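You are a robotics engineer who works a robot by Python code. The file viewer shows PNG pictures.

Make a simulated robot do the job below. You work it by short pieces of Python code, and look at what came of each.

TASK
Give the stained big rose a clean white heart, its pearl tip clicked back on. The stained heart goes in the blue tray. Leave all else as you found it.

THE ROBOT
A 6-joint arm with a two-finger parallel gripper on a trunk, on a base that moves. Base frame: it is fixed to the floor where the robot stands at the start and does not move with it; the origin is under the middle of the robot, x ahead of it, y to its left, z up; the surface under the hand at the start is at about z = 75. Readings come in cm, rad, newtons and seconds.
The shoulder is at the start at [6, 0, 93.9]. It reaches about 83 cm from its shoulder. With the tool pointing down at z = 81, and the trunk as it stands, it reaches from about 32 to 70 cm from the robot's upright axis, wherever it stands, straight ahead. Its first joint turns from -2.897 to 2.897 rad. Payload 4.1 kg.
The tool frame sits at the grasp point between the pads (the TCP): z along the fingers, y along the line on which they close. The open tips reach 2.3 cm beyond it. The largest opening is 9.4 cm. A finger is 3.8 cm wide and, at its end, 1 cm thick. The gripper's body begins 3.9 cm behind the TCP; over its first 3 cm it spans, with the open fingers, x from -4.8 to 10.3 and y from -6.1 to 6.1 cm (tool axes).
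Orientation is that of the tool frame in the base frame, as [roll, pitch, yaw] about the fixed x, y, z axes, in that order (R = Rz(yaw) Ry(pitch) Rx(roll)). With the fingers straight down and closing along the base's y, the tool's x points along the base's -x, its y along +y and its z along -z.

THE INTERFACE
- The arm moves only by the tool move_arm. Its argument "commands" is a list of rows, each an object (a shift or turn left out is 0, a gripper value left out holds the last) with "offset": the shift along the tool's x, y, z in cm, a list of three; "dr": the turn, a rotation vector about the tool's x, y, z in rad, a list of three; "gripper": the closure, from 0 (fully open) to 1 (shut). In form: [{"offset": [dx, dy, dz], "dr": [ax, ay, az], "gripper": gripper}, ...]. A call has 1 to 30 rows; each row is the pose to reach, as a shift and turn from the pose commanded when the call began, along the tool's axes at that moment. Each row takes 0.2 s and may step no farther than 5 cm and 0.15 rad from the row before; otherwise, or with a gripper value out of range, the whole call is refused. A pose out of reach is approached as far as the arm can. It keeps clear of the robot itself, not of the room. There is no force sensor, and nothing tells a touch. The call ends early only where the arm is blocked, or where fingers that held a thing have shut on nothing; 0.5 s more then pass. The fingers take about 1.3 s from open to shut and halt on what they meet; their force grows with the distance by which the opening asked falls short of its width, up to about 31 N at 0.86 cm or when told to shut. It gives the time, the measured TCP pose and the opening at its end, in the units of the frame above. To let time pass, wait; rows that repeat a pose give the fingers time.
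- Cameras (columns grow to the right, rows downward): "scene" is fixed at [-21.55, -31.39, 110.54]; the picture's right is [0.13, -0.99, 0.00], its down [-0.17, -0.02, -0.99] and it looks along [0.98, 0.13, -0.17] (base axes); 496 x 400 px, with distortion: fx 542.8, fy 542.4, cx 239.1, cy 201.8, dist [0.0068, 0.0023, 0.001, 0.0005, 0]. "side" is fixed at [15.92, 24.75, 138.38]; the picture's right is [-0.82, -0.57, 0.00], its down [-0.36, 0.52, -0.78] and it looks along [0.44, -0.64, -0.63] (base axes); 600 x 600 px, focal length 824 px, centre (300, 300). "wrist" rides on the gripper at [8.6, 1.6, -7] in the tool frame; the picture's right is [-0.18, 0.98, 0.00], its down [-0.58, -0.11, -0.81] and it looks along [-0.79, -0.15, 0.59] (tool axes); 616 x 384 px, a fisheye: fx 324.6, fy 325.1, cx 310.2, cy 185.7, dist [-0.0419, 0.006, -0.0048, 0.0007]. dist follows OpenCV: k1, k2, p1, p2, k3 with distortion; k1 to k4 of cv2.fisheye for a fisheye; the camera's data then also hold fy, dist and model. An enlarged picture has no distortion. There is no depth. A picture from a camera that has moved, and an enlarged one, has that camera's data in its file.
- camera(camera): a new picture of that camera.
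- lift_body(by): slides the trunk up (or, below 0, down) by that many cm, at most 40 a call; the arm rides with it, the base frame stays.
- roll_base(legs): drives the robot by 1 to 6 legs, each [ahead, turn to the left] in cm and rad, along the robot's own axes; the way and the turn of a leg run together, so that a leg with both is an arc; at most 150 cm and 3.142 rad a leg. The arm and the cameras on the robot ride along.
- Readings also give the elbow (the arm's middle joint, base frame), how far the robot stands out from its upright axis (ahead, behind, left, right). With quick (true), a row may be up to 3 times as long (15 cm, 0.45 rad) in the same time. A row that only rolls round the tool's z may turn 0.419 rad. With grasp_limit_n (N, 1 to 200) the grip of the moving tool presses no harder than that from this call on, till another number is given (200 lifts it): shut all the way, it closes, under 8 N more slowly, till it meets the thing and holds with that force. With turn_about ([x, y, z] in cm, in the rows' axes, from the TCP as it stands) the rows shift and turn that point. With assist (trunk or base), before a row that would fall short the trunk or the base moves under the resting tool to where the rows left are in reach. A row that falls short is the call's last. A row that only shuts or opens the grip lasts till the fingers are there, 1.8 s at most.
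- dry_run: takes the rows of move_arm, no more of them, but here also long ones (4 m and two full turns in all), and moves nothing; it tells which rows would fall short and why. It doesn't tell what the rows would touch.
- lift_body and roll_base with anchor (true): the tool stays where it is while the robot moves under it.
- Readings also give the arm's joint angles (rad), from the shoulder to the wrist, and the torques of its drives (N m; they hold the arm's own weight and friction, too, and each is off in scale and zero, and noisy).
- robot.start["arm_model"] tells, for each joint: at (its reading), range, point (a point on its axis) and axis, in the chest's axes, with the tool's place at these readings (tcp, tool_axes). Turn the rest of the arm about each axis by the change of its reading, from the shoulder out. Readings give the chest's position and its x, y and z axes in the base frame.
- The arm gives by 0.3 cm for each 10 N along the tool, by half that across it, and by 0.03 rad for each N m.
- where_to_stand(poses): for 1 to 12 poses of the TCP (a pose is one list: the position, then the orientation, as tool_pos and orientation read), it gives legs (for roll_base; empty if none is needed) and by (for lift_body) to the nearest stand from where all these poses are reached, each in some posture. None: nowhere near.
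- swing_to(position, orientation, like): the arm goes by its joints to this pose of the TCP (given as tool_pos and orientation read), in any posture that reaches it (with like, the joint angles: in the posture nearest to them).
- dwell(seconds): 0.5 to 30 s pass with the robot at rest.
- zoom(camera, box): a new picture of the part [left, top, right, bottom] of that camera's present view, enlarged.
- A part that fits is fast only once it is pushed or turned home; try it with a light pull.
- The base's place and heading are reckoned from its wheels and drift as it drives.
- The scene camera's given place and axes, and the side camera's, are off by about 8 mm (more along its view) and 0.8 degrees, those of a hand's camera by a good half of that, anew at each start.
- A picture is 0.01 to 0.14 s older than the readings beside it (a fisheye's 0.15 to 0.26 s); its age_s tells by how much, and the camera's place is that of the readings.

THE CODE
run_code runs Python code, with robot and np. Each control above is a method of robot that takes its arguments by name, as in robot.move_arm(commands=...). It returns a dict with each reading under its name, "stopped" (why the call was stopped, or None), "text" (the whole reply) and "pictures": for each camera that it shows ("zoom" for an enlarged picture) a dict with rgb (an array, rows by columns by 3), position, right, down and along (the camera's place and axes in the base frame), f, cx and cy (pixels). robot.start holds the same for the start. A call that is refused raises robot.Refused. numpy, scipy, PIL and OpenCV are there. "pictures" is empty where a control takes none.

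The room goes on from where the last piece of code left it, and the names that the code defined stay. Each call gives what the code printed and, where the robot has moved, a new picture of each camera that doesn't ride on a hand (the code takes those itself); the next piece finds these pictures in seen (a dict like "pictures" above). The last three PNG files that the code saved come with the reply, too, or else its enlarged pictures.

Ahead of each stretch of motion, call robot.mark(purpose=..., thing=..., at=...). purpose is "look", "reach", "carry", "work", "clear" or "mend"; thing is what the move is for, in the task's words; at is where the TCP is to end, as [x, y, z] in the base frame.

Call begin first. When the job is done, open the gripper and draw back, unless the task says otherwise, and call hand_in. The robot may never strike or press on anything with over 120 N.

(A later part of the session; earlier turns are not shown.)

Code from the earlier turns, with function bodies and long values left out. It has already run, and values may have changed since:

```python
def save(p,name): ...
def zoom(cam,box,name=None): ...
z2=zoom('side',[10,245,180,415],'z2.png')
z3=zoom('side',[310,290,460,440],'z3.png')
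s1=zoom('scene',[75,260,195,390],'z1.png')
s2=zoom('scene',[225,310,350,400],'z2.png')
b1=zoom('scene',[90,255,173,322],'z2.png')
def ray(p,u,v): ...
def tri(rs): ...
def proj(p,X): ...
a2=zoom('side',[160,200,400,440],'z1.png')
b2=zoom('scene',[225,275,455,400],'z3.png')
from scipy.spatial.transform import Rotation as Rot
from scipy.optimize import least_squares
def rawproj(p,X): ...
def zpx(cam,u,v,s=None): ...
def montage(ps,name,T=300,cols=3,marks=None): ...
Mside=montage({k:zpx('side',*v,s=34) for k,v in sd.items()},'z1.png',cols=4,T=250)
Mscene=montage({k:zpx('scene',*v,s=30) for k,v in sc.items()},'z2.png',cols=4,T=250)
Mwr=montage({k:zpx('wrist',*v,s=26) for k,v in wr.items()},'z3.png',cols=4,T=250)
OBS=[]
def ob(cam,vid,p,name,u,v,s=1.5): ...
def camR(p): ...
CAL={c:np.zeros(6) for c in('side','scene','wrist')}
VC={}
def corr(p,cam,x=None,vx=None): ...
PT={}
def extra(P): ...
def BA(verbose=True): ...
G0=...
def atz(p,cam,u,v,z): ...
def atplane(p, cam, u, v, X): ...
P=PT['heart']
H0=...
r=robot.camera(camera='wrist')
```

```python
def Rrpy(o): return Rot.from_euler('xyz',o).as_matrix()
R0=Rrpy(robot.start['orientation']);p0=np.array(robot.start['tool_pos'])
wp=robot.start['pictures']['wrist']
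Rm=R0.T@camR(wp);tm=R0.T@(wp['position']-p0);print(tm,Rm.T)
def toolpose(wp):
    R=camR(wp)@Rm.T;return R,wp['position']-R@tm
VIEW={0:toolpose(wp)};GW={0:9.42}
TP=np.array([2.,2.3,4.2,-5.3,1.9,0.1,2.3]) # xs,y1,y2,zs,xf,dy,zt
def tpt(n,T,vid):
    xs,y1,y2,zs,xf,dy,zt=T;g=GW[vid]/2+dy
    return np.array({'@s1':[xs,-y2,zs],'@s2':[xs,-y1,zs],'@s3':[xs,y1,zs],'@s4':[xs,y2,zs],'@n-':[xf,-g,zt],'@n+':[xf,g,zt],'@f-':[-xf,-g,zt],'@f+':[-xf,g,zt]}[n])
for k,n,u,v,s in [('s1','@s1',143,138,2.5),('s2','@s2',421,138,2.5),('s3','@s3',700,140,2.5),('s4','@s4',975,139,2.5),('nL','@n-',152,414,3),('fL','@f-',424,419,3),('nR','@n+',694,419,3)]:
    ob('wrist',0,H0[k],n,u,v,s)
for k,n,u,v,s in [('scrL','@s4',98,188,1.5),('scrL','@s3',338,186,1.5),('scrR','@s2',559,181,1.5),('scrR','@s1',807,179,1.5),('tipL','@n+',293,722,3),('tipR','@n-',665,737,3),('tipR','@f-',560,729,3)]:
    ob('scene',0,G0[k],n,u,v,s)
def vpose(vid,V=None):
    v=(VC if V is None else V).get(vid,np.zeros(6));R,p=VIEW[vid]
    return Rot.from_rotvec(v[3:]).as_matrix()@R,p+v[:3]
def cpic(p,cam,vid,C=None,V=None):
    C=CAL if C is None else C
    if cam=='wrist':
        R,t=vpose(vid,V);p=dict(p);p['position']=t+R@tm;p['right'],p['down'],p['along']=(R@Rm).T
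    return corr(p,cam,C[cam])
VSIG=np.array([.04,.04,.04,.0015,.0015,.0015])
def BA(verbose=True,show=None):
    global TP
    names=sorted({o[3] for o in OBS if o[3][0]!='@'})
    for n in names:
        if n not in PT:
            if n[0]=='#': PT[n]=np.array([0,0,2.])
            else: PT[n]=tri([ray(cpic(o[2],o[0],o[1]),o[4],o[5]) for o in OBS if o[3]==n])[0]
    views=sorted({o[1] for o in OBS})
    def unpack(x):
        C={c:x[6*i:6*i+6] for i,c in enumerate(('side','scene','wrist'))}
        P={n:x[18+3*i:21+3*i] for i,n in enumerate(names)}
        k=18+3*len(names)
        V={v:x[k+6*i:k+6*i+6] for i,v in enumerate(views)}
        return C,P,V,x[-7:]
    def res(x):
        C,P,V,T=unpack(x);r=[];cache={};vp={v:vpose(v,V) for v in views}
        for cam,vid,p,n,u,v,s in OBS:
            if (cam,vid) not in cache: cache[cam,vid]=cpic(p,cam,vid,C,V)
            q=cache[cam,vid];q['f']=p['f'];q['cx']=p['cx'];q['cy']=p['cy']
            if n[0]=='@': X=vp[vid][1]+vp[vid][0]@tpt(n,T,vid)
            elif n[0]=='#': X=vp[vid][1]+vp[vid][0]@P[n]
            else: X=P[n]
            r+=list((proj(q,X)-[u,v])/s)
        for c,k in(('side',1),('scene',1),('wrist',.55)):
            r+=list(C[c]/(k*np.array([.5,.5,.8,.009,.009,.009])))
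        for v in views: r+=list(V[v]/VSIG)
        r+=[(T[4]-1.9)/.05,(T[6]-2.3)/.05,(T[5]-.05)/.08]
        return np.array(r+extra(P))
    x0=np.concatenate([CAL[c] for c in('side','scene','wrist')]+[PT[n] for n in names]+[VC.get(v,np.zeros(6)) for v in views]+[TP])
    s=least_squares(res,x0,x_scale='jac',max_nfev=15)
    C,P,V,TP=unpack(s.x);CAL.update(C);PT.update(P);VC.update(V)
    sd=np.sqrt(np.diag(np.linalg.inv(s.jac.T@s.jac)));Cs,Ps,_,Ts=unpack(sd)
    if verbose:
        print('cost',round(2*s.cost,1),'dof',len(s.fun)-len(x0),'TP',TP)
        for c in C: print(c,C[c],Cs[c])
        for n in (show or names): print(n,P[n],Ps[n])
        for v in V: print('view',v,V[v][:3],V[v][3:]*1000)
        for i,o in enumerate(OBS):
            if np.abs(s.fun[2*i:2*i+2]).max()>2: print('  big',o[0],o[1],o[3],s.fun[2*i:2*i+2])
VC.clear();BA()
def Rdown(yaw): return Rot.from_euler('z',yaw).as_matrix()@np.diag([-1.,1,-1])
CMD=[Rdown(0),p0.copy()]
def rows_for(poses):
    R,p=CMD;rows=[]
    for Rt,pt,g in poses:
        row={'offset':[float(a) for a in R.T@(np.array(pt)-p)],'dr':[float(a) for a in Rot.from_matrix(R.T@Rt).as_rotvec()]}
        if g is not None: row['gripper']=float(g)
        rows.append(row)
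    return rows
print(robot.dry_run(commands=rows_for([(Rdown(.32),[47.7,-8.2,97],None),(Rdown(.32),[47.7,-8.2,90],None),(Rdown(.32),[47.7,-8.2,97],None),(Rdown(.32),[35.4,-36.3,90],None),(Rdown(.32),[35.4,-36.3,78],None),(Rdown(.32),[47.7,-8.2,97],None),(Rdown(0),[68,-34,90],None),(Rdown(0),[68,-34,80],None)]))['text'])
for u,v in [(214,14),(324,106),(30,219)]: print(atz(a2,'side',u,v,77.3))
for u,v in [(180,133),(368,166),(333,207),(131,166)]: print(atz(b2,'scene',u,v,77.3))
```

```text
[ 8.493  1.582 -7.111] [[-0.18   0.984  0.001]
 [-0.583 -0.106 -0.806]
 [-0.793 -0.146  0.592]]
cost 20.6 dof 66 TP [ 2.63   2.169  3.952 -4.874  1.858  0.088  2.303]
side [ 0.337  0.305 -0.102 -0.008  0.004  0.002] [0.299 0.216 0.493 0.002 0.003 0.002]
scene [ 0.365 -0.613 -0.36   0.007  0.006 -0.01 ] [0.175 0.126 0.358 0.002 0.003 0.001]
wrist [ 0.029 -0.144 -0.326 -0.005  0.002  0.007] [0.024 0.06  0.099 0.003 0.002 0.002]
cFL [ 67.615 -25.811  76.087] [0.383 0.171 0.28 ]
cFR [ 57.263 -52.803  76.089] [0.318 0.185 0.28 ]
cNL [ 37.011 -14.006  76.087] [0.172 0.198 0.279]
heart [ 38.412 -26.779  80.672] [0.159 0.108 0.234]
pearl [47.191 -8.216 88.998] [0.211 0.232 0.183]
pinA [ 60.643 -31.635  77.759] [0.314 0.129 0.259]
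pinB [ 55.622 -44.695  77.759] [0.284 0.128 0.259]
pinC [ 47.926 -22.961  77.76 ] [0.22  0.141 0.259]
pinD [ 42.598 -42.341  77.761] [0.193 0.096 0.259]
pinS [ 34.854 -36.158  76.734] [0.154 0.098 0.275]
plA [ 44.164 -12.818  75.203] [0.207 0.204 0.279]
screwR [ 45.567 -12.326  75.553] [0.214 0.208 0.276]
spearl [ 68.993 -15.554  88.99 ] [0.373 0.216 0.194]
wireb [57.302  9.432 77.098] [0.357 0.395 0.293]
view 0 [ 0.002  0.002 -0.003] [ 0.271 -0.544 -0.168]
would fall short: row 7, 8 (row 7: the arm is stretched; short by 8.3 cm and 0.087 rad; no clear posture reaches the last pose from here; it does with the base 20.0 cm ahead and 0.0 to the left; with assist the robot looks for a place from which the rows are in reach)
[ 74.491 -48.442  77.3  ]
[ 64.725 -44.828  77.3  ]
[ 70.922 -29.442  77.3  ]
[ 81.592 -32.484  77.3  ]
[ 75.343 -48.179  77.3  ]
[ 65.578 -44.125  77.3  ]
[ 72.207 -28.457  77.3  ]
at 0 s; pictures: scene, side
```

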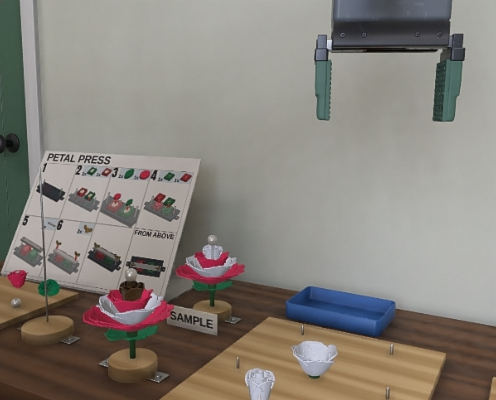

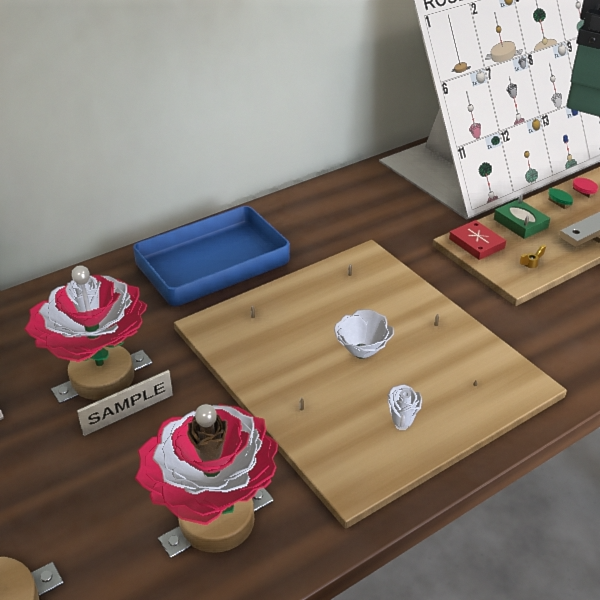

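```python
from scipy.spatial.transform import Slerp
from math import comb
CMD=[Rdown(0),np.array([29.24,-38.2,112.77])];GR=[0.0]
LOG={};SEEN={}
def gval(w): return float(np.clip(1-w/9.42,0,1))
def path(ctrl,Rt=None,g=None,n=None,vmax=4.0,rwin=(0,1),gwin=(0,.8),start=None):
    Rs,ps=start or CMD
    Rt=Rs if Rt is None else Rt
    C=np.array([ps]+[np.array(c,float) for c in ctrl]);m=len(C)-1
    t=np.linspace(0,1,400);B=sum(np.outer(comb(m,i)*t**i*(1-t)**(m-i),C[i]) for i in range(m+1))
    L=np.r_[0,np.cumsum(np.linalg.norm(np.diff(B,axis=0),axis=1))]+1e-9*t
    ang=np.linalg.norm(Rot.from_matrix(Rs.T@Rt).as_rotvec())
    if n is None: n=int(max(2,np.ceil(1.5*L[-1]/vmax),np.ceil(1.5*ang/(rwin[1]-rwin[0])/.14)))
    sl=Slerp([0,1],Rot.from_matrix([Rs,Rt]));out=[]
    for i in range(1,n+1):
        u=i/n;s=3*u*u-2*u**3
        p=np.array([np.interp(s*L[-1],L,B[:,k]) for k in range(3)])
        sr=float(np.clip((s-rwin[0])/(rwin[1]-rwin[0]),0,1))
        gg=None if g is None else GR[0]+(g-GR[0])*float(np.clip((u-gwin[0])/(gwin[1]-gwin[0]),0,1))
        out.append((sl(sr).as_matrix(),p,gg))
    return out
def go(poses,**kw):
    r=robot.move_arm(commands=rows_for(poses),**kw)
    CMD[0],CMD[1]=poses[-1][0],np.array(poses[-1][1],float)
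    gs=[g for _,_,g in poses if g is not None]
    if gs: GR[0]=gs[-1]
    vid=max(VIEW)+1
    wp=robot.camera(camera='wrist')['pictures']['wrist']
    VIEW[vid]=toolpose(wp);GW[vid]=r['grip_width'];LOG[vid]=(r,CMD[0].copy(),CMD[1].copy(),wp)
    print('view',vid,'stopped',r['stopped'],'t',r['time'],'grip',r['grip_width'])
    print(' cmd',CMD[1],'read',r['tool_pos'],'cam',VIEW[vid][1],'rot err mrad',1000*Rot.from_matrix(Rrpy(r['orientation'])@CMD[0].T).as_rotvec(),1000*Rot.from_matrix(VIEW[vid][0]@CMD[0].T).as_rotvec())
    print(' q',r['joint angles'],'tau',r['joint torques'],'chest',r['chest position'],r['robot x, y, heading'])
    return r,wp,vid
YAW=0.32
tgt=[47.2,-8.2,95.5]
robot.mark(purpose='reach',thing='pearl tip of the stained big rose',at=[47.2,-8.2,90.6])
r,wp,vid=go(path([[47.2,-8.2,106],tgt],Rdown(YAW),g=gval(4.0),vmax=4.6))
save(wp,'w.png');print(r['text'])
```

```text
view 1 stopped None t 3.1 grip 4.04
 cmd [47.2 -8.2 95.5] read [47.16, -8.24, 95.57] cam [47.042 -8.396 95.517] rot err mrad [-1.198 -1.45  -0.408] [-0.054  0.277 -4.055]
 q [0.197, 0.201, 0.0, 1.792, 0.0, 1.148, -0.517] tau [0.53, -12.54, 1.03, -6.38, 0.14, 0.06, -0.05] chest [-0.03, 0.02, 93.8] [0.01, 0.45, -0.001]
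time: 3.1
tool_pos: [47.16, -8.24, 95.57]
orientation: [-3.14, 0.001, -2.822]
grip_width: 4.04
joint angles: [0.197, 0.201, 0.0, 1.792, 0.0, 1.148, -0.517]
joint torques: [0.53, -12.54, 1.03, -6.38, 0.14, 0.06, -0.05]
elbow: [15.49, -1.78, 123.78]
joints allow a turn about the tool's z of: [3.491, -2.443]
trunk travel left (down, up): [-36.9, 22.1]
robot x, y, heading: [0.01, 0.45, -0.001]
stands out: [52.2, 26.2, 26.9, 26.8]
chest position: [-0.03, 0.02, 93.8]
chest axes: [[1.0, 0.0, 0.0], [0.0, 1.0, 0.0], [0.0, 0.0, 1.0]]
at 3 s; pictures: scene, side, w.png
```

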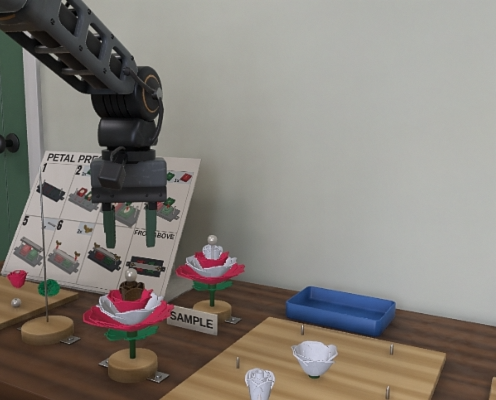

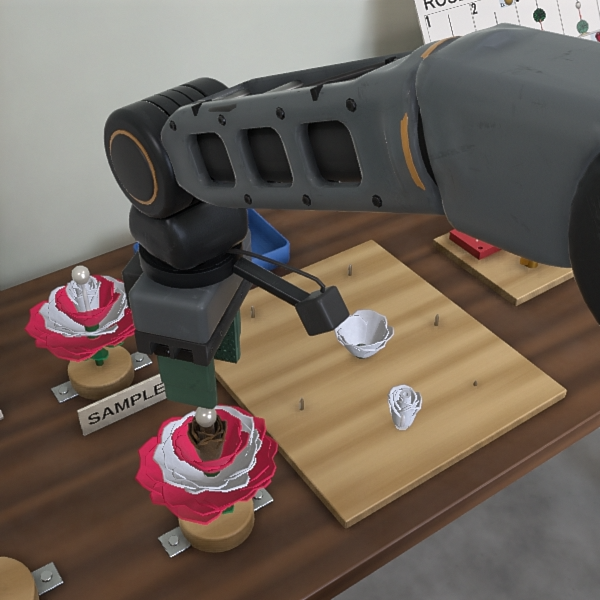

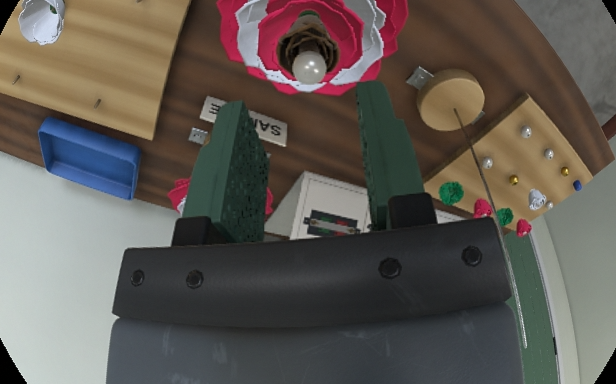

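```python
AM=robot.start['arm_model']
def FK(q):
    R=np.eye(3);t=np.zeros(3)
    for i in range(7):
        ax=np.array(AM['axis'][i],float)
        if not ax.any(): continue
        Ri=Rot.from_rotvec(ax/np.linalg.norm(ax)*(q[i]-AM['at'][i])).as_matrix();c=np.array(AM['point'][i])
        t=t+R@(c-Ri@c);R=R@Ri
    return R@np.array(AM['tool_axes']).T,R@np.array(AM['tcp'])+t+[0,0,93.89]
print(FK(r['joint angles'])[1],FK(robot.start['joint angles'])[1])
VIEW[0]=(Rdown(0),np.array([29.24,-38.2,112.77]));VIEW[1]=(CMD[0].copy(),CMD[1].copy())
tm=np.array([8.6,1.6,-7.])
FIX={c:robot.start['pictures'][c] for c in('side','scene','wrist')}
print(seen['side']['position'],seen['scene']['position'],seen['scene']['along'])
def wpt(n,vid):
    if not isinstance(n,str): return np.array(n,float)
    R,t=vpose(vid)
    return t+R@tpt(n,TP,vid) if n[0]=='@' else (t+R@PT[n] if n[0]=='#' else PT[n])
def zat(cam,n,s,vid=None):
    vid=max(VIEW) if vid is None else vid
    u,v=rawproj(cpic(FIX[cam],cam,vid),wpt(n,vid));return zpx(cam,u,v,s)
def look(cam,names,fn,s=30,T=280,cols=4):
    vid=max(VIEW)
    M=montage({n:zat(cam,n,s) for n in names},fn,T=T,cols=cols)
    print(cam,{n:[round(float(a)) for a in proj(cpic(M[n],cam,vid),wpt(n,vid))] for n in names})
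    return M
Mw=look('wrist',['pearl','pinA','pinB','cFL','wireb','@n-','@n+','@f-'],'z1.png',s=44)
Mc=look('scene',['@s1','@s2','@s3','@s4','@n-','@n+'],'z2.png',s=26)
Ms=look('side',['@s1','@s2','@s3','@s4','@n-','@n+','@f+'],'z3.png',s=34)
```

```text
[47.194 -8.222 95.57 ] [ 29.208 -38.216 112.719]
[ 15.92  24.75 138.38] [-21.55 -31.39 110.54] [ 0.976  0.13  -0.172]
wrist {'pearl': [139, 142], 'pinA': [434, 148], 'pinB': [662, 142], 'cFL': [987, 143], 'wireb': [135, 424], '@n-': [422, 422], '@n+': [698, 424], '@f-': [982, 422]}
scene {'@s1': [139, 111], '@s2': [420, 113], '@s3': [704, 111], '@s4': [980, 113], '@n-': [143, 390], '@n+': [418, 392]}
side {'@s1': [141, 137], '@s2': [422, 141], '@s3': [702, 143], '@s4': [980, 143], '@n-': [139, 420], '@n+': [419, 418], '@f+': [698, 418]}
at 3 s; pictures: z1.png, z2.png, z3.png
```

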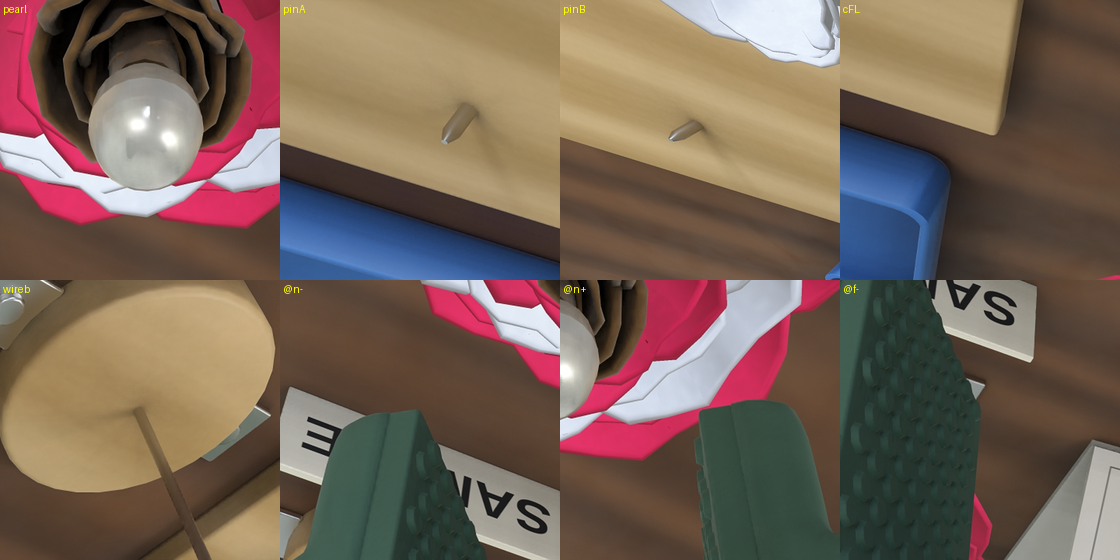

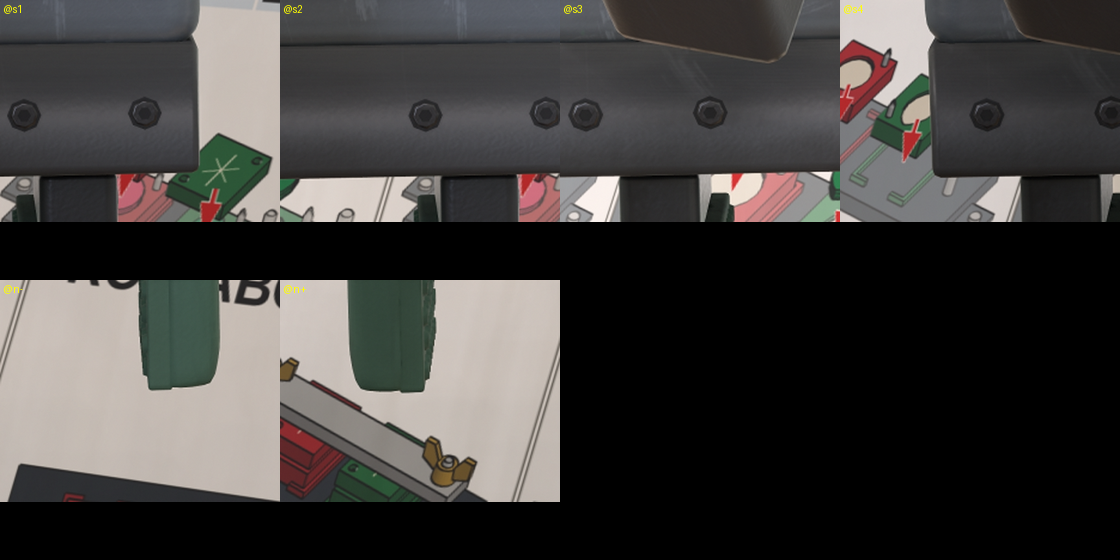

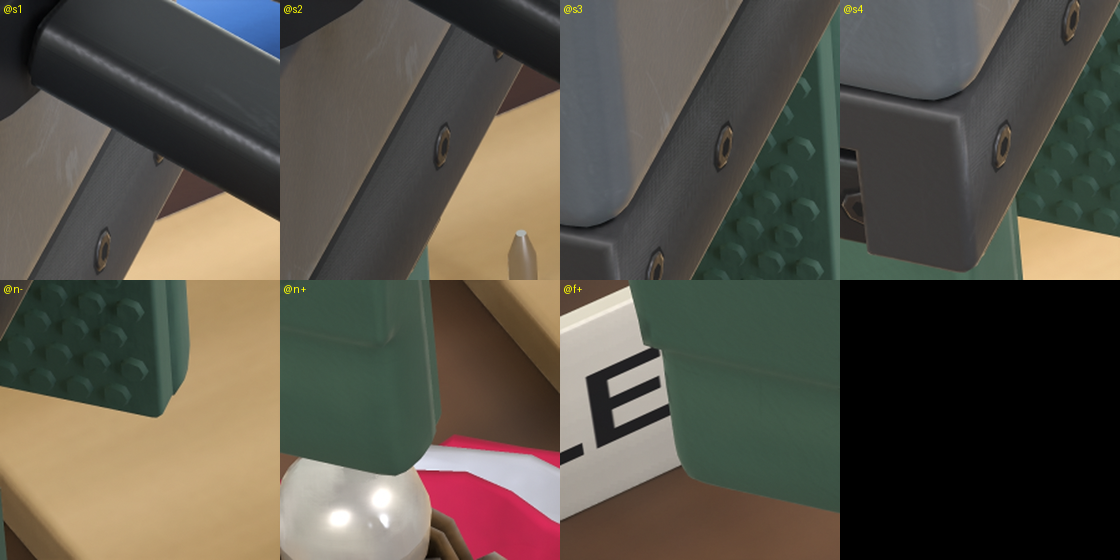

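```python
def obs(cam,M,L,vid=None):
    vid=max(VIEW) if vid is None else vid
    for n,u,v,s in L: ob(cam,vid,M[n],n,u,v,s)
obs('wrist',Mw,[('pearl',145.5,131,2),('pinA',444,142,1.2),('pinB',670,140,1.2),('cFL',997,136,2.5),('wireb',139,412,2),('@n-',420,408,3),('@n+',699,408,3),('@f-',980,402,4)])
obs('scene',Mc,[('@s1',145,113,1.5),('@s2',425.5,115.5,1.5),('@s3',710.5,112.5,1.5),('@s4',987,114.5,1.5),('@n-',148,391,2.5),('@n+',424,393,2.5)])
obs('side',Ms,[('@s2',445,147,1.5),('@s3',726,148,1.5),('@s4',1004,147,1.5),('@n-',159,419,2.5)])
BA()
for n in('pearl','heart','pinS'): print(n,PT[n])
P=PT['pearl']
for n,u,v in [('pearl L',208,115),('pearl R',280,115),('top',244,78),('bot',244,153),('tubeL',221,160),('heartL',174,190),('heartR',325,180),('heartRtop',320,165),('heartLtop',178,177),('ringL',104,240),('ringR',373,215)]:
    print(n,atplane(b1,'scene',u,v,P))
```

```text
cost 43.9 dof 102 TP [ 2.648  2.167  3.948 -4.86   1.848  0.085  2.308]
side [ 0.381  0.132 -0.407 -0.01   0.    -0.   ] [0.147 0.094 0.149 0.001 0.002 0.002]
scene [ 0.462 -0.618 -0.333  0.007  0.003 -0.01 ] [0.111 0.104 0.105 0.001 0.002 0.001]
wrist [ 0.027 -0.04  -0.291 -0.01   0.002  0.007] [0.017 0.049 0.045 0.002 0.001 0.001]
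cFL [ 67.97  -25.627  75.953] [0.14  0.08  0.102]
cFR [ 57.66  -52.773  75.955] [0.148 0.106 0.103]
cNL [ 37.161 -13.919  75.955] [0.078 0.074 0.103]
heart [ 38.594 -26.709  80.604] [0.063 0.042 0.073]
pearl [47.343 -8.085 88.94 ] [0.055 0.045 0.071]
pinA [ 60.956 -31.504  77.65 ] [0.1  0.06 0.08]
pinB [ 55.969 -44.623  77.65 ] [0.103 0.07  0.08 ]
pinC [ 48.157 -22.85   77.654] [0.071 0.045 0.079]
pinD [ 42.871 -42.306  77.655] [0.084 0.057 0.08 ]
pinS [ 35.061 -36.133  76.648] [0.079 0.076 0.11 ]
plA [ 44.34  -12.684  75.097] [0.076 0.056 0.092]
screwR [ 45.748 -12.184  75.447] [0.074 0.054 0.088]
spearl [ 69.325 -15.353  88.92 ] [0.116 0.07  0.086]
wireb [57.336  9.571 77.05 ] [0.143 0.112 0.117]
view 0 [-0.009  0.008 -0.005] [-0.014  1.036  0.425]
view 1 [ 0.012 -0.005  0.001] [-0.387 -2.287 -0.225]
pearl [47.343 -8.085 88.94 ]
heart [ 38.594 -26.709  80.604]
pinS [ 35.061 -36.133  76.648]
pearl L [-0.841 88.99 ]
pearl R [ 0.798 88.906]
top [-0.004 89.837]
bot [-0.043 88.032]
tubeL [-0.571 87.891]
heartL [-1.655 87.225]
heartR [ 1.801 87.275]
heartRtop [ 1.692 87.647]
heartLtop [-1.557 87.534]
ringL [-3.268 86.109]
ringR [ 2.898 86.357]
at 3 s; pictures: none, as the robot has not moved
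```

```python
ROSE=np.array([47.34,-8.085])
robot.mark(purpose='reach',thing='pearl tip of the stained big rose',at=[47.34,-8.085,90.6])
r,wp,vid=go(path([[*ROSE,93],[*ROSE,90.6]],g=gval(2.8),n=4))
VIEW[vid]=(CMD[0].copy(),CMD[1].copy());print(FK(r['joint angles'])[1])
Mw=look('wrist',['pearl','pinA','pinB','cFL','wireb','@n-','@n+','@f-'],'z1.png',s=64)
Mc=look('scene',['@s1','@s4','pearl'],'z2.png',s=34,T=380,cols=3)
Ms=look('side',['@s2','@s4','pearl'],'z3.png',s=50,T=380,cols=3)
```

```text
view 2 stopped None t 4.4 grip 2.84
 cmd [47.34  -8.085 90.6  ] read [47.36, -8.02, 90.57] cam [47.481 -8.085 90.731] rot err mrad [-1.198 -1.45  -0.408] [ 0.279 -0.031 -3.819]
 q [0.192, 0.264, 0.0, 1.866, 0.0, 1.012, -0.511] tau [1.44, -13.84, 1.04, -5.84, 0.09, 0.07, -0.08] chest [-0.03, 0.03, 93.8] [0.01, 0.45, -0.001]
[47.341 -8.037 90.593]
wrist {'pearl': [140, 142], 'pinA': [441, 150], 'pinB': [543, 128], 'cFL': [991, 142], 'wireb': [127, 427], '@n-': [424, 425], '@n+': [695, 426], '@f-': [981, 423]}
scene {'@s1': [195, 149], '@s4': [565, 154], 'pearl': [950, 152]}
side {'@s2': [188, 193], '@s4': [572, 191], 'pearl': [953, 190]}
at 4 s; pictures: scene, side, z1.png, z2.png, z3.png
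```

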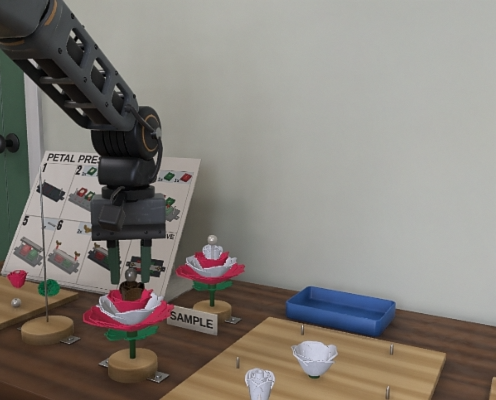

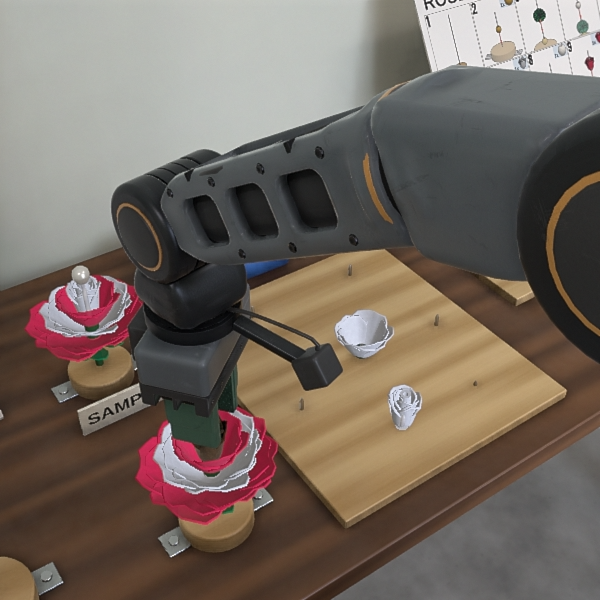

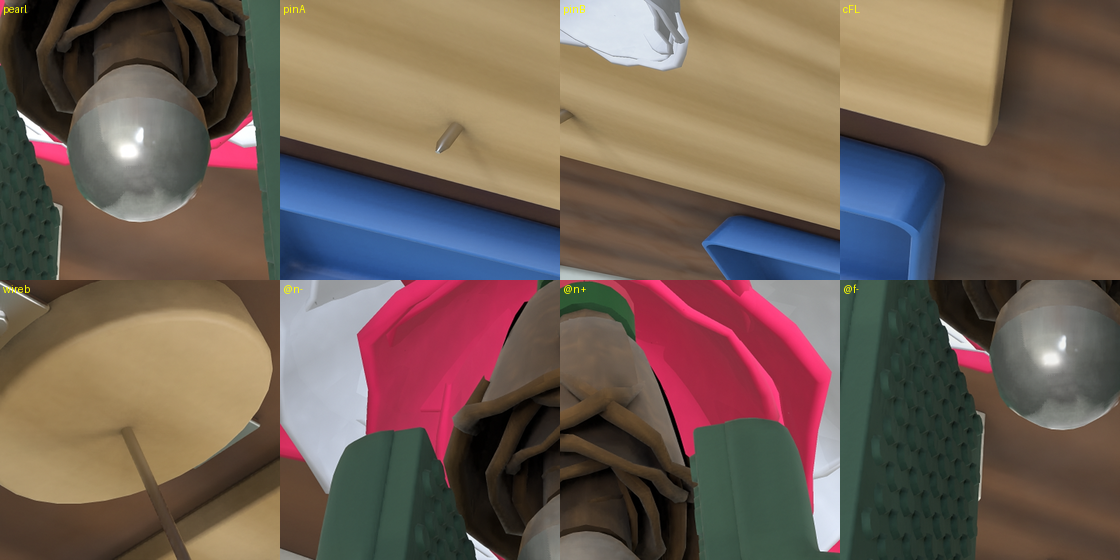

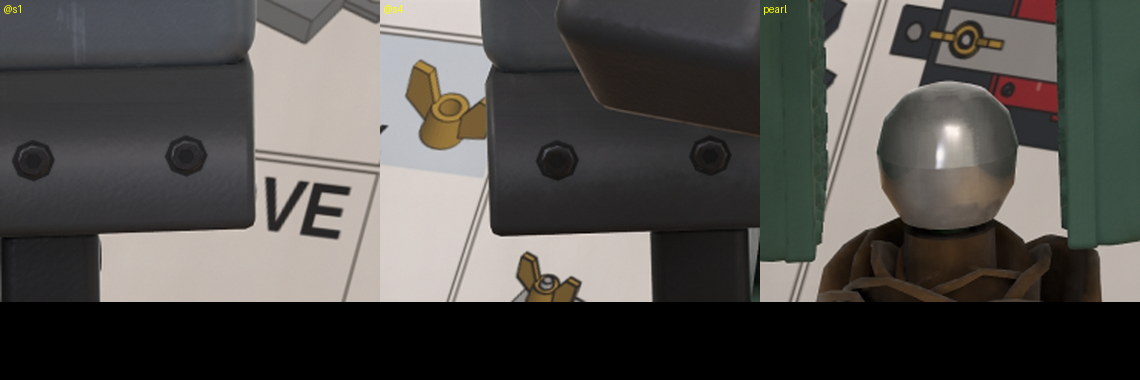

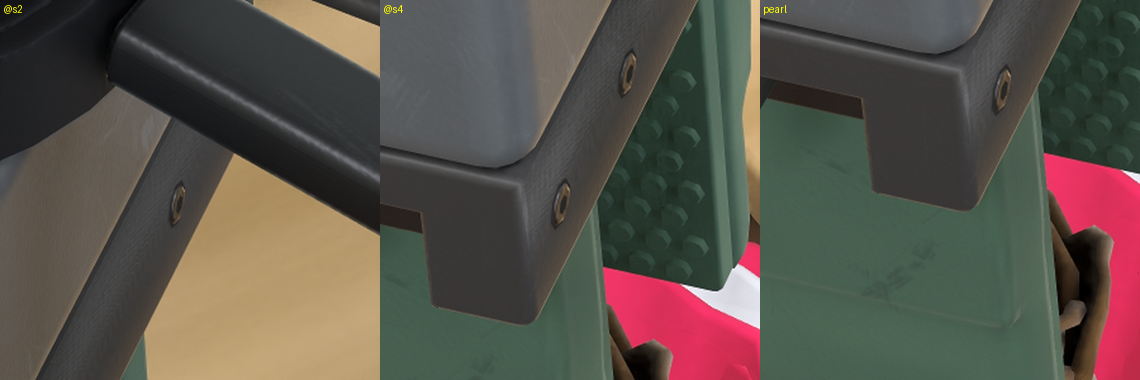

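```python
obs('wrist',Mw,[('pearl',139,148,2),('pinA',438,152.5,1.2),('cFL',990,147,2.5),('wireb',126,431,2),('@n-',425,427,3),('@n+',694,427,3)])
obs('scene',Mc,[('@s1',186,156,1.5),('@s4',557,160,1.5),('pearl',947.5,151,1.5)])
ob('scene',2,Mc['@s1'],'@s2',33,160);ob('scene',2,Mc['@s4'],'@s3',710,156)
obs('side',Ms,[('@s2',179,206,1.5),('@s4',563,205,1.5)]);ob('side',2,Ms['@s4'],'@s3',629,74);ob('side',2,Ms['@s4'],'@n-',720,293,2.5)
for v in (1,2):
    Rf,pf=FK(LOG[v][0]['joint angles']);VIEW[v]=(Rf,(pf+np.array(LOG[v][0]['tool_pos']))/2)
VSIG=np.array([.025,.025,.025,.001,.001,.001])
BA(show=['pearl','heart','pinS'])
Rv,tv=vpose(2);print('pearl in tool',Rv.T@(PT['pearl']-tv))
def go2(poses,**kw):
    r,wp,vid=go(poses,**kw)
    Rf,pf=FK(r['joint angles']);VIEW[vid]=(Rf,(pf+np.array(r['tool_pos']))/2);print(' FK',pf)
    return r,wp,vid
robot.mark(purpose='reach',thing='pearl tip of the stained big rose',at=[47.34,-8.1,90.6])
r,wp,vid=go2([(CMD[0],CMD[1].copy(),1.0)],grasp_limit_n=20)
k1=zat('wrist','pearl',110);k2=zat('scene','pearl',50)
robot.mark(purpose='work',thing='pearl tip: pull it off the stem',at=[47.34,-8.1,93.6])
r,wp,vid=go2([(CMD[0],np.array([47.35,-8.11,z]),None) for z in (90.75,91.0,91.35,91.8,92.5,93.2,93.6)])
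montage({'before':k1,'b2':k2,'after':zat('wrist',[47.34,-8.1,90.5],110),'a2':zat('scene',[47.34,-8.1,90.5],60)},'z1.png',T=500,cols=2)
```

```text
cost 60.4 dof 132 TP [ 2.645  2.161  3.939 -4.846  1.844  0.077  2.308]
side [ 0.435  0.057 -0.339 -0.01  -0.    -0.   ] [0.117 0.08  0.114 0.001 0.002 0.001]
scene [ 0.51  -0.617 -0.23   0.007  0.003 -0.01 ] [0.087 0.091 0.07  0.001 0.001 0.001]
wrist [ 0.021 -0.045 -0.27  -0.01   0.003  0.007] [0.014 0.046 0.041 0.002 0.001 0.001]
pearl [47.308 -8.092 89.035] [0.037 0.023 0.057]
heart [ 38.587 -26.712  80.687] [0.048 0.029 0.061]
pinS [ 35.059 -36.113  76.739] [0.063 0.067 0.099]
view 0 [-0.004  0.006  0.003] [0.388 0.32  0.442]
view 1 [ 0.013 -0.014  0.001] [ 0.005 -1.566 -0.003]
view 2 [-0.008  0.009 -0.005] [-0.498  0.617 -0.277]
  big wrist 2 pearl [-2.302 -0.333]
pearl in tool [ 0.055 -0.058  1.542]
view 3 stopped None t 5.5 grip 1.6
 cmd [47.34  -8.085 90.6  ] read [47.23, -8.06, 90.57] cam [47.38  -8.147 90.646] rot err mrad [-1.826  0.449 -0.407] [-0.778  0.328 -4.41 ]
 q [0.192, 0.265, 0.0, 1.866, -0.002, 1.012, -0.511] tau [0.57, -13.5, 1.1, -6.32, 0.12, 0.16, -0.05] chest [-0.03, 0.02, 93.8] [0.01, 0.45, -0.001]
 FK [47.332 -8.066 90.551]
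view 4 stopped None t 7.2 grip 1.6
 cmd [47.35 -8.11 93.6 ] read [47.38, -8.17, 93.71] cam [47.273 -8.223 93.71 ] rot err mrad [-1.198 -1.45  -0.408] [-1.803 -0.246 -4.259]
 q [0.192, 0.227, 0.0, 1.819, -0.002, 1.096, -0.511] tau [0.85, -12.95, 0.93, -6.48, 0.08, 0.19, -0.08] chest [-0.04, 0.02, 93.8] [0.01, 0.45, -0.001]
 FK [47.381 -8.077 93.613]
at 7 s; pictures: scene, side, z1.png
```

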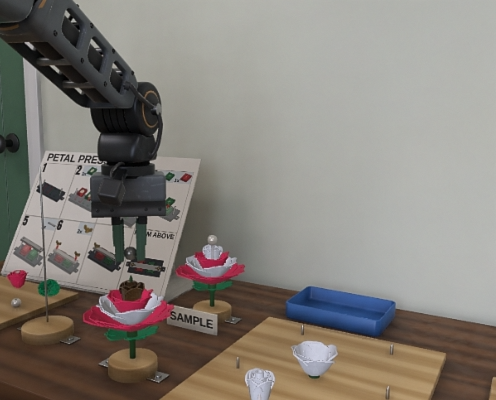

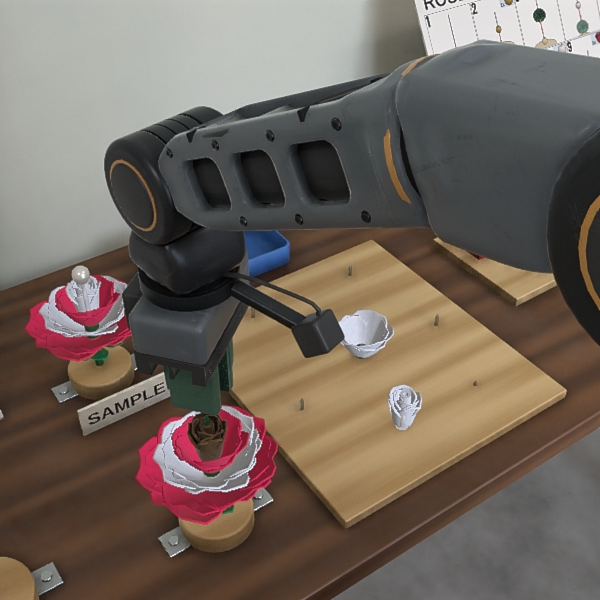

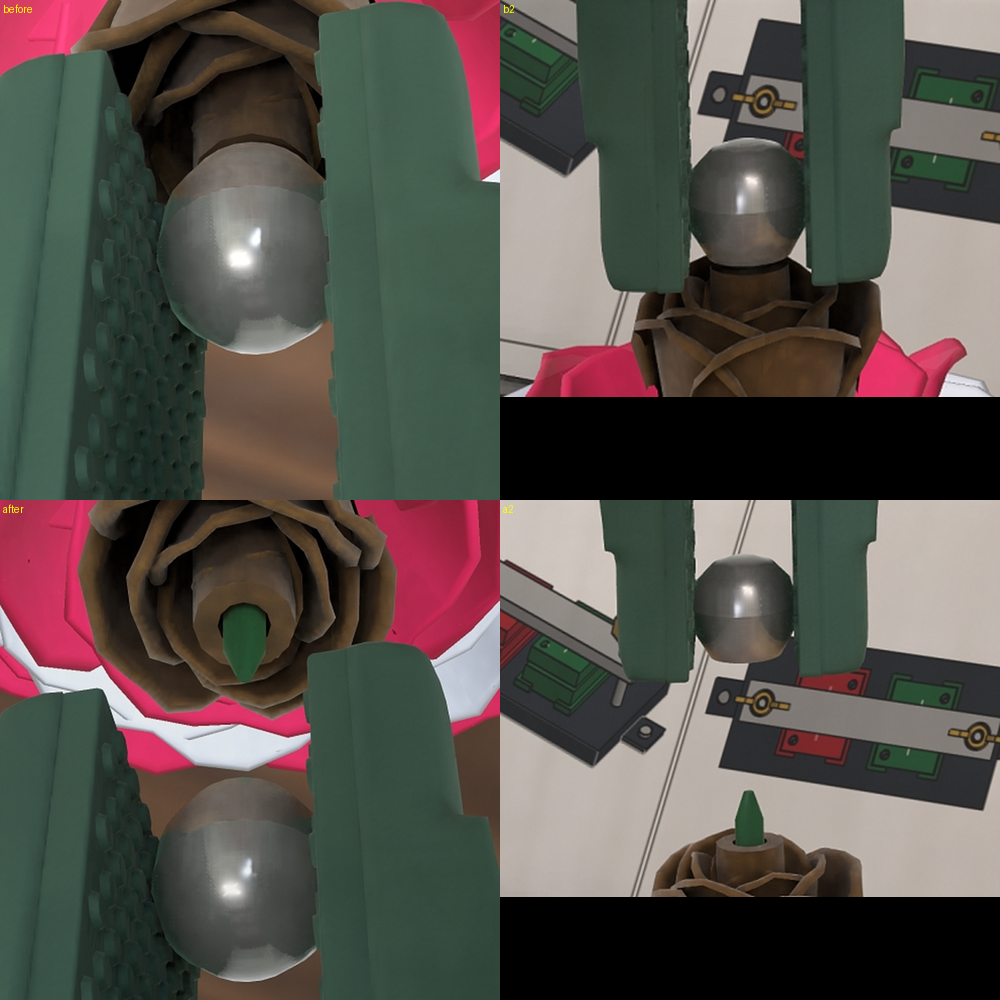

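```python
PT['stem']=np.array([47.31,-8.09,89.0]);PT['#p1']=np.array([0.05,0,1.54])
Mw=look('wrist',['stem','#p1','pinA'],'z1.png',s=70,T=400,cols=3)
Mc=look('scene',['stem','#p1','@s1'],'z2.png',s=30,T=400,cols=3)
Ms=look('side',['stem','@s4','@s2'],'z3.png',s=44,T=400,cols=3)
```

```text
wrist {'stem': [200, 209], '#p1': [599, 206], 'pinA': [1033, 218]}
scene {'stem': [197, 155], '#p1': [596, 159], '@s1': [1002, 156]}
side {'stem': [202, 204], '@s4': [596, 200], '@s2': [1002, 196]}
at 7 s; pictures: z1.png, z2.png, z3.png
```

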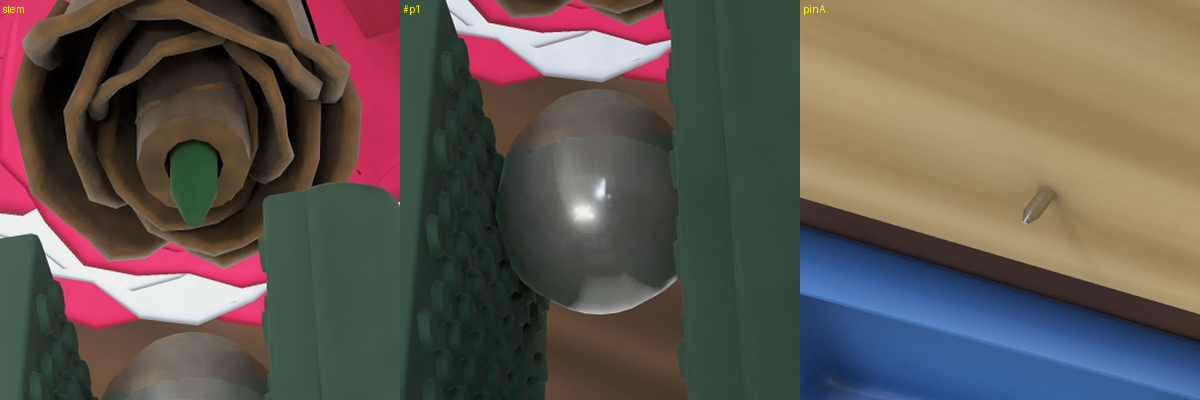

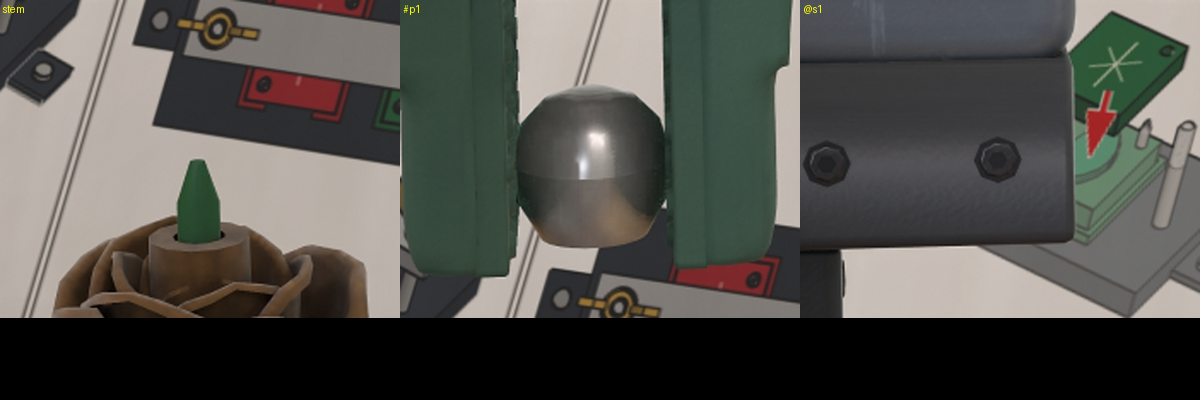

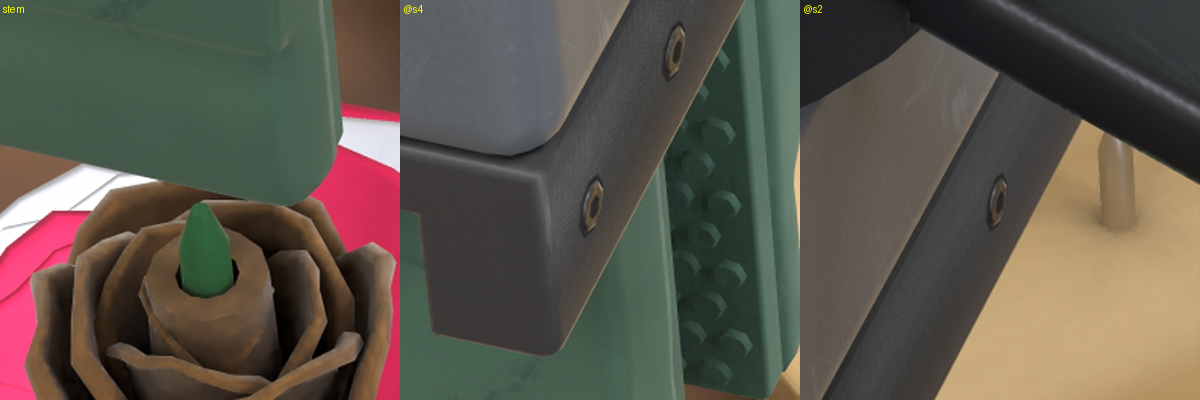

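```python
obs('wrist',Mw,[('stem',194,223,2),('#p1',598,208,2.5),('pinA',1026.5,221,1.5)])
obs('scene',Mc,[('stem',198,161,1.5),('#p1',591.5,163,2),('@s1',997.5,160,1.5)]);ob('scene',4,Mc['@s1'],'@s2',826.5,163.5)
obs('side',Ms,[('stem',201,206,2),('@s4',595,207,1.5),('@s2',999,203,1.5)]);ob('side',4,Ms['@s4'],'@s3',677,51)
BA(show=['pearl','stem','#p1','heart','pinS','cNL'])
print('tube top',atplane(Mc['stem'],'scene',199,237,PT['stem']))
Rv,tv=vpose(4);print('pearl bottom',atplane(Mc['#p1'],'scene',593,234,PT['stem']),tv)
off=CMD[0]@PT['#p1'];tgt=np.array([PT['pinS'][0]-off[0],PT['pinS'][1]-off[1],80.2]);print(tgt)
robot.mark(purpose='carry',thing='pearl tip, to the short empty pin on the board',at=[float(tgt[0]),float(tgt[1]),78.5])
ps=path([[45,-13,96],[tgt[0],tgt[1],96],tgt],vmax=4.4)
print(np.array([p for _,p,_ in ps]))
r,wp,vid=go2(ps)
save(wp,'w.png')
Mw=look('wrist',['pinS','#p1','pinD','pinB','heart','pinC'],'z1.png',s=70,T=400,cols=3)
Ms=look('side',['pinS','@s4','@s2'],'z3.png',s=44,T=400,cols=3)
```

```text
cost 91.4 dof 148 TP [ 2.634  2.162  3.942 -4.852  1.841  0.079  2.308]
side [ 0.397  0.073 -0.358 -0.01   0.001  0.001] [0.109 0.076 0.104 0.001 0.002 0.001]
scene [ 0.449 -0.582 -0.232  0.008  0.004 -0.01 ] [0.082 0.089 0.067 0.001 0.001 0.001]
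wrist [ 0.023 -0.037 -0.277 -0.009  0.003  0.007] [0.013 0.045 0.04  0.001 0.001 0.001]
pearl [47.316 -8.109 89.057] [0.035 0.021 0.056]
stem [47.393 -8.105 88.96 ] [0.034 0.021 0.056]
#p1 [ 0.038 -0.008  1.534] [0.056 0.017 0.061]
heart [ 38.585 -26.714  80.704] [0.046 0.028 0.061]
pinS [ 35.047 -36.111  76.748] [0.059 0.067 0.098]
cNL [ 37.167 -13.933  76.082] [0.065 0.064 0.086]
view 0 [0.    0.005 0.005] [ 0.306 -0.204 -0.008]
view 1 [ 0.018 -0.03   0.014] [-0.313 -1.932 -0.236]
view 2 [ 0.    -0.007  0.008] [-0.697  0.379 -0.521]
view 4 [-0.018  0.033 -0.028] [0.765 1.271 0.71 ]
  big wrist 1 pearl [1.891 2.349]
  big wrist 2 pearl [-2.365  0.014]
  big wrist 4 stem [-0.344 -2.842]
tube top [-0.015 88.068]
pearl bottom [-0.02  91.279] [47.363 -8.09  93.634]
[ 35.081 -36.092  80.2  ]
[[ 47.093  -8.652  93.829]
 [ 46.37  -10.225  94.265]
 [ 45.265 -12.688  94.626]
 [ 43.87  -15.842  94.757]
 [ 42.277 -19.474  94.542]
 [ 40.587 -23.352  93.871]
 [ 38.914 -27.21   92.625]
 [ 37.397 -30.717  90.701]
 [ 36.207 -33.474  88.119]
 [ 35.477 -35.17   85.217]
 [ 35.164 -35.897  82.617]
 [ 35.087 -36.079  80.842]
 [ 35.081 -36.092  80.2  ]]
view 5 stopped None t 10.3 grip 1.6
 cmd [ 35.081 -36.092  80.2  ] read [35.1, -36.19, 80.19] cam [ 35.105 -36.173  80.183] rot err mrad [-1.827  0.447  1.593] [-0.366  0.78  -3.159]
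 q [0.894, 0.553, 0.0, 1.78, -0.002, 0.808, -1.211] tau [0.9, -16.43, 0.89, -5.32, 0.08, 0.07, -0.07] chest [-0.03, 0.02, 93.8] [0.01, 0.45, -0.001]
 FK [ 35.014 -36.157  80.224]
wrist {'pinS': [198, 208], '#p1': [598, 203], 'pinD': [1012, 192], 'pinB': [219, 584], 'heart': [577, 587], 'pinC': [983, 583]}
side {'pinS': [198, 197], '@s4': [597, 202], '@s2': [1003, 199]}
at 10 s; pictures: scene, side, w.png, z1.png, z3.png
```

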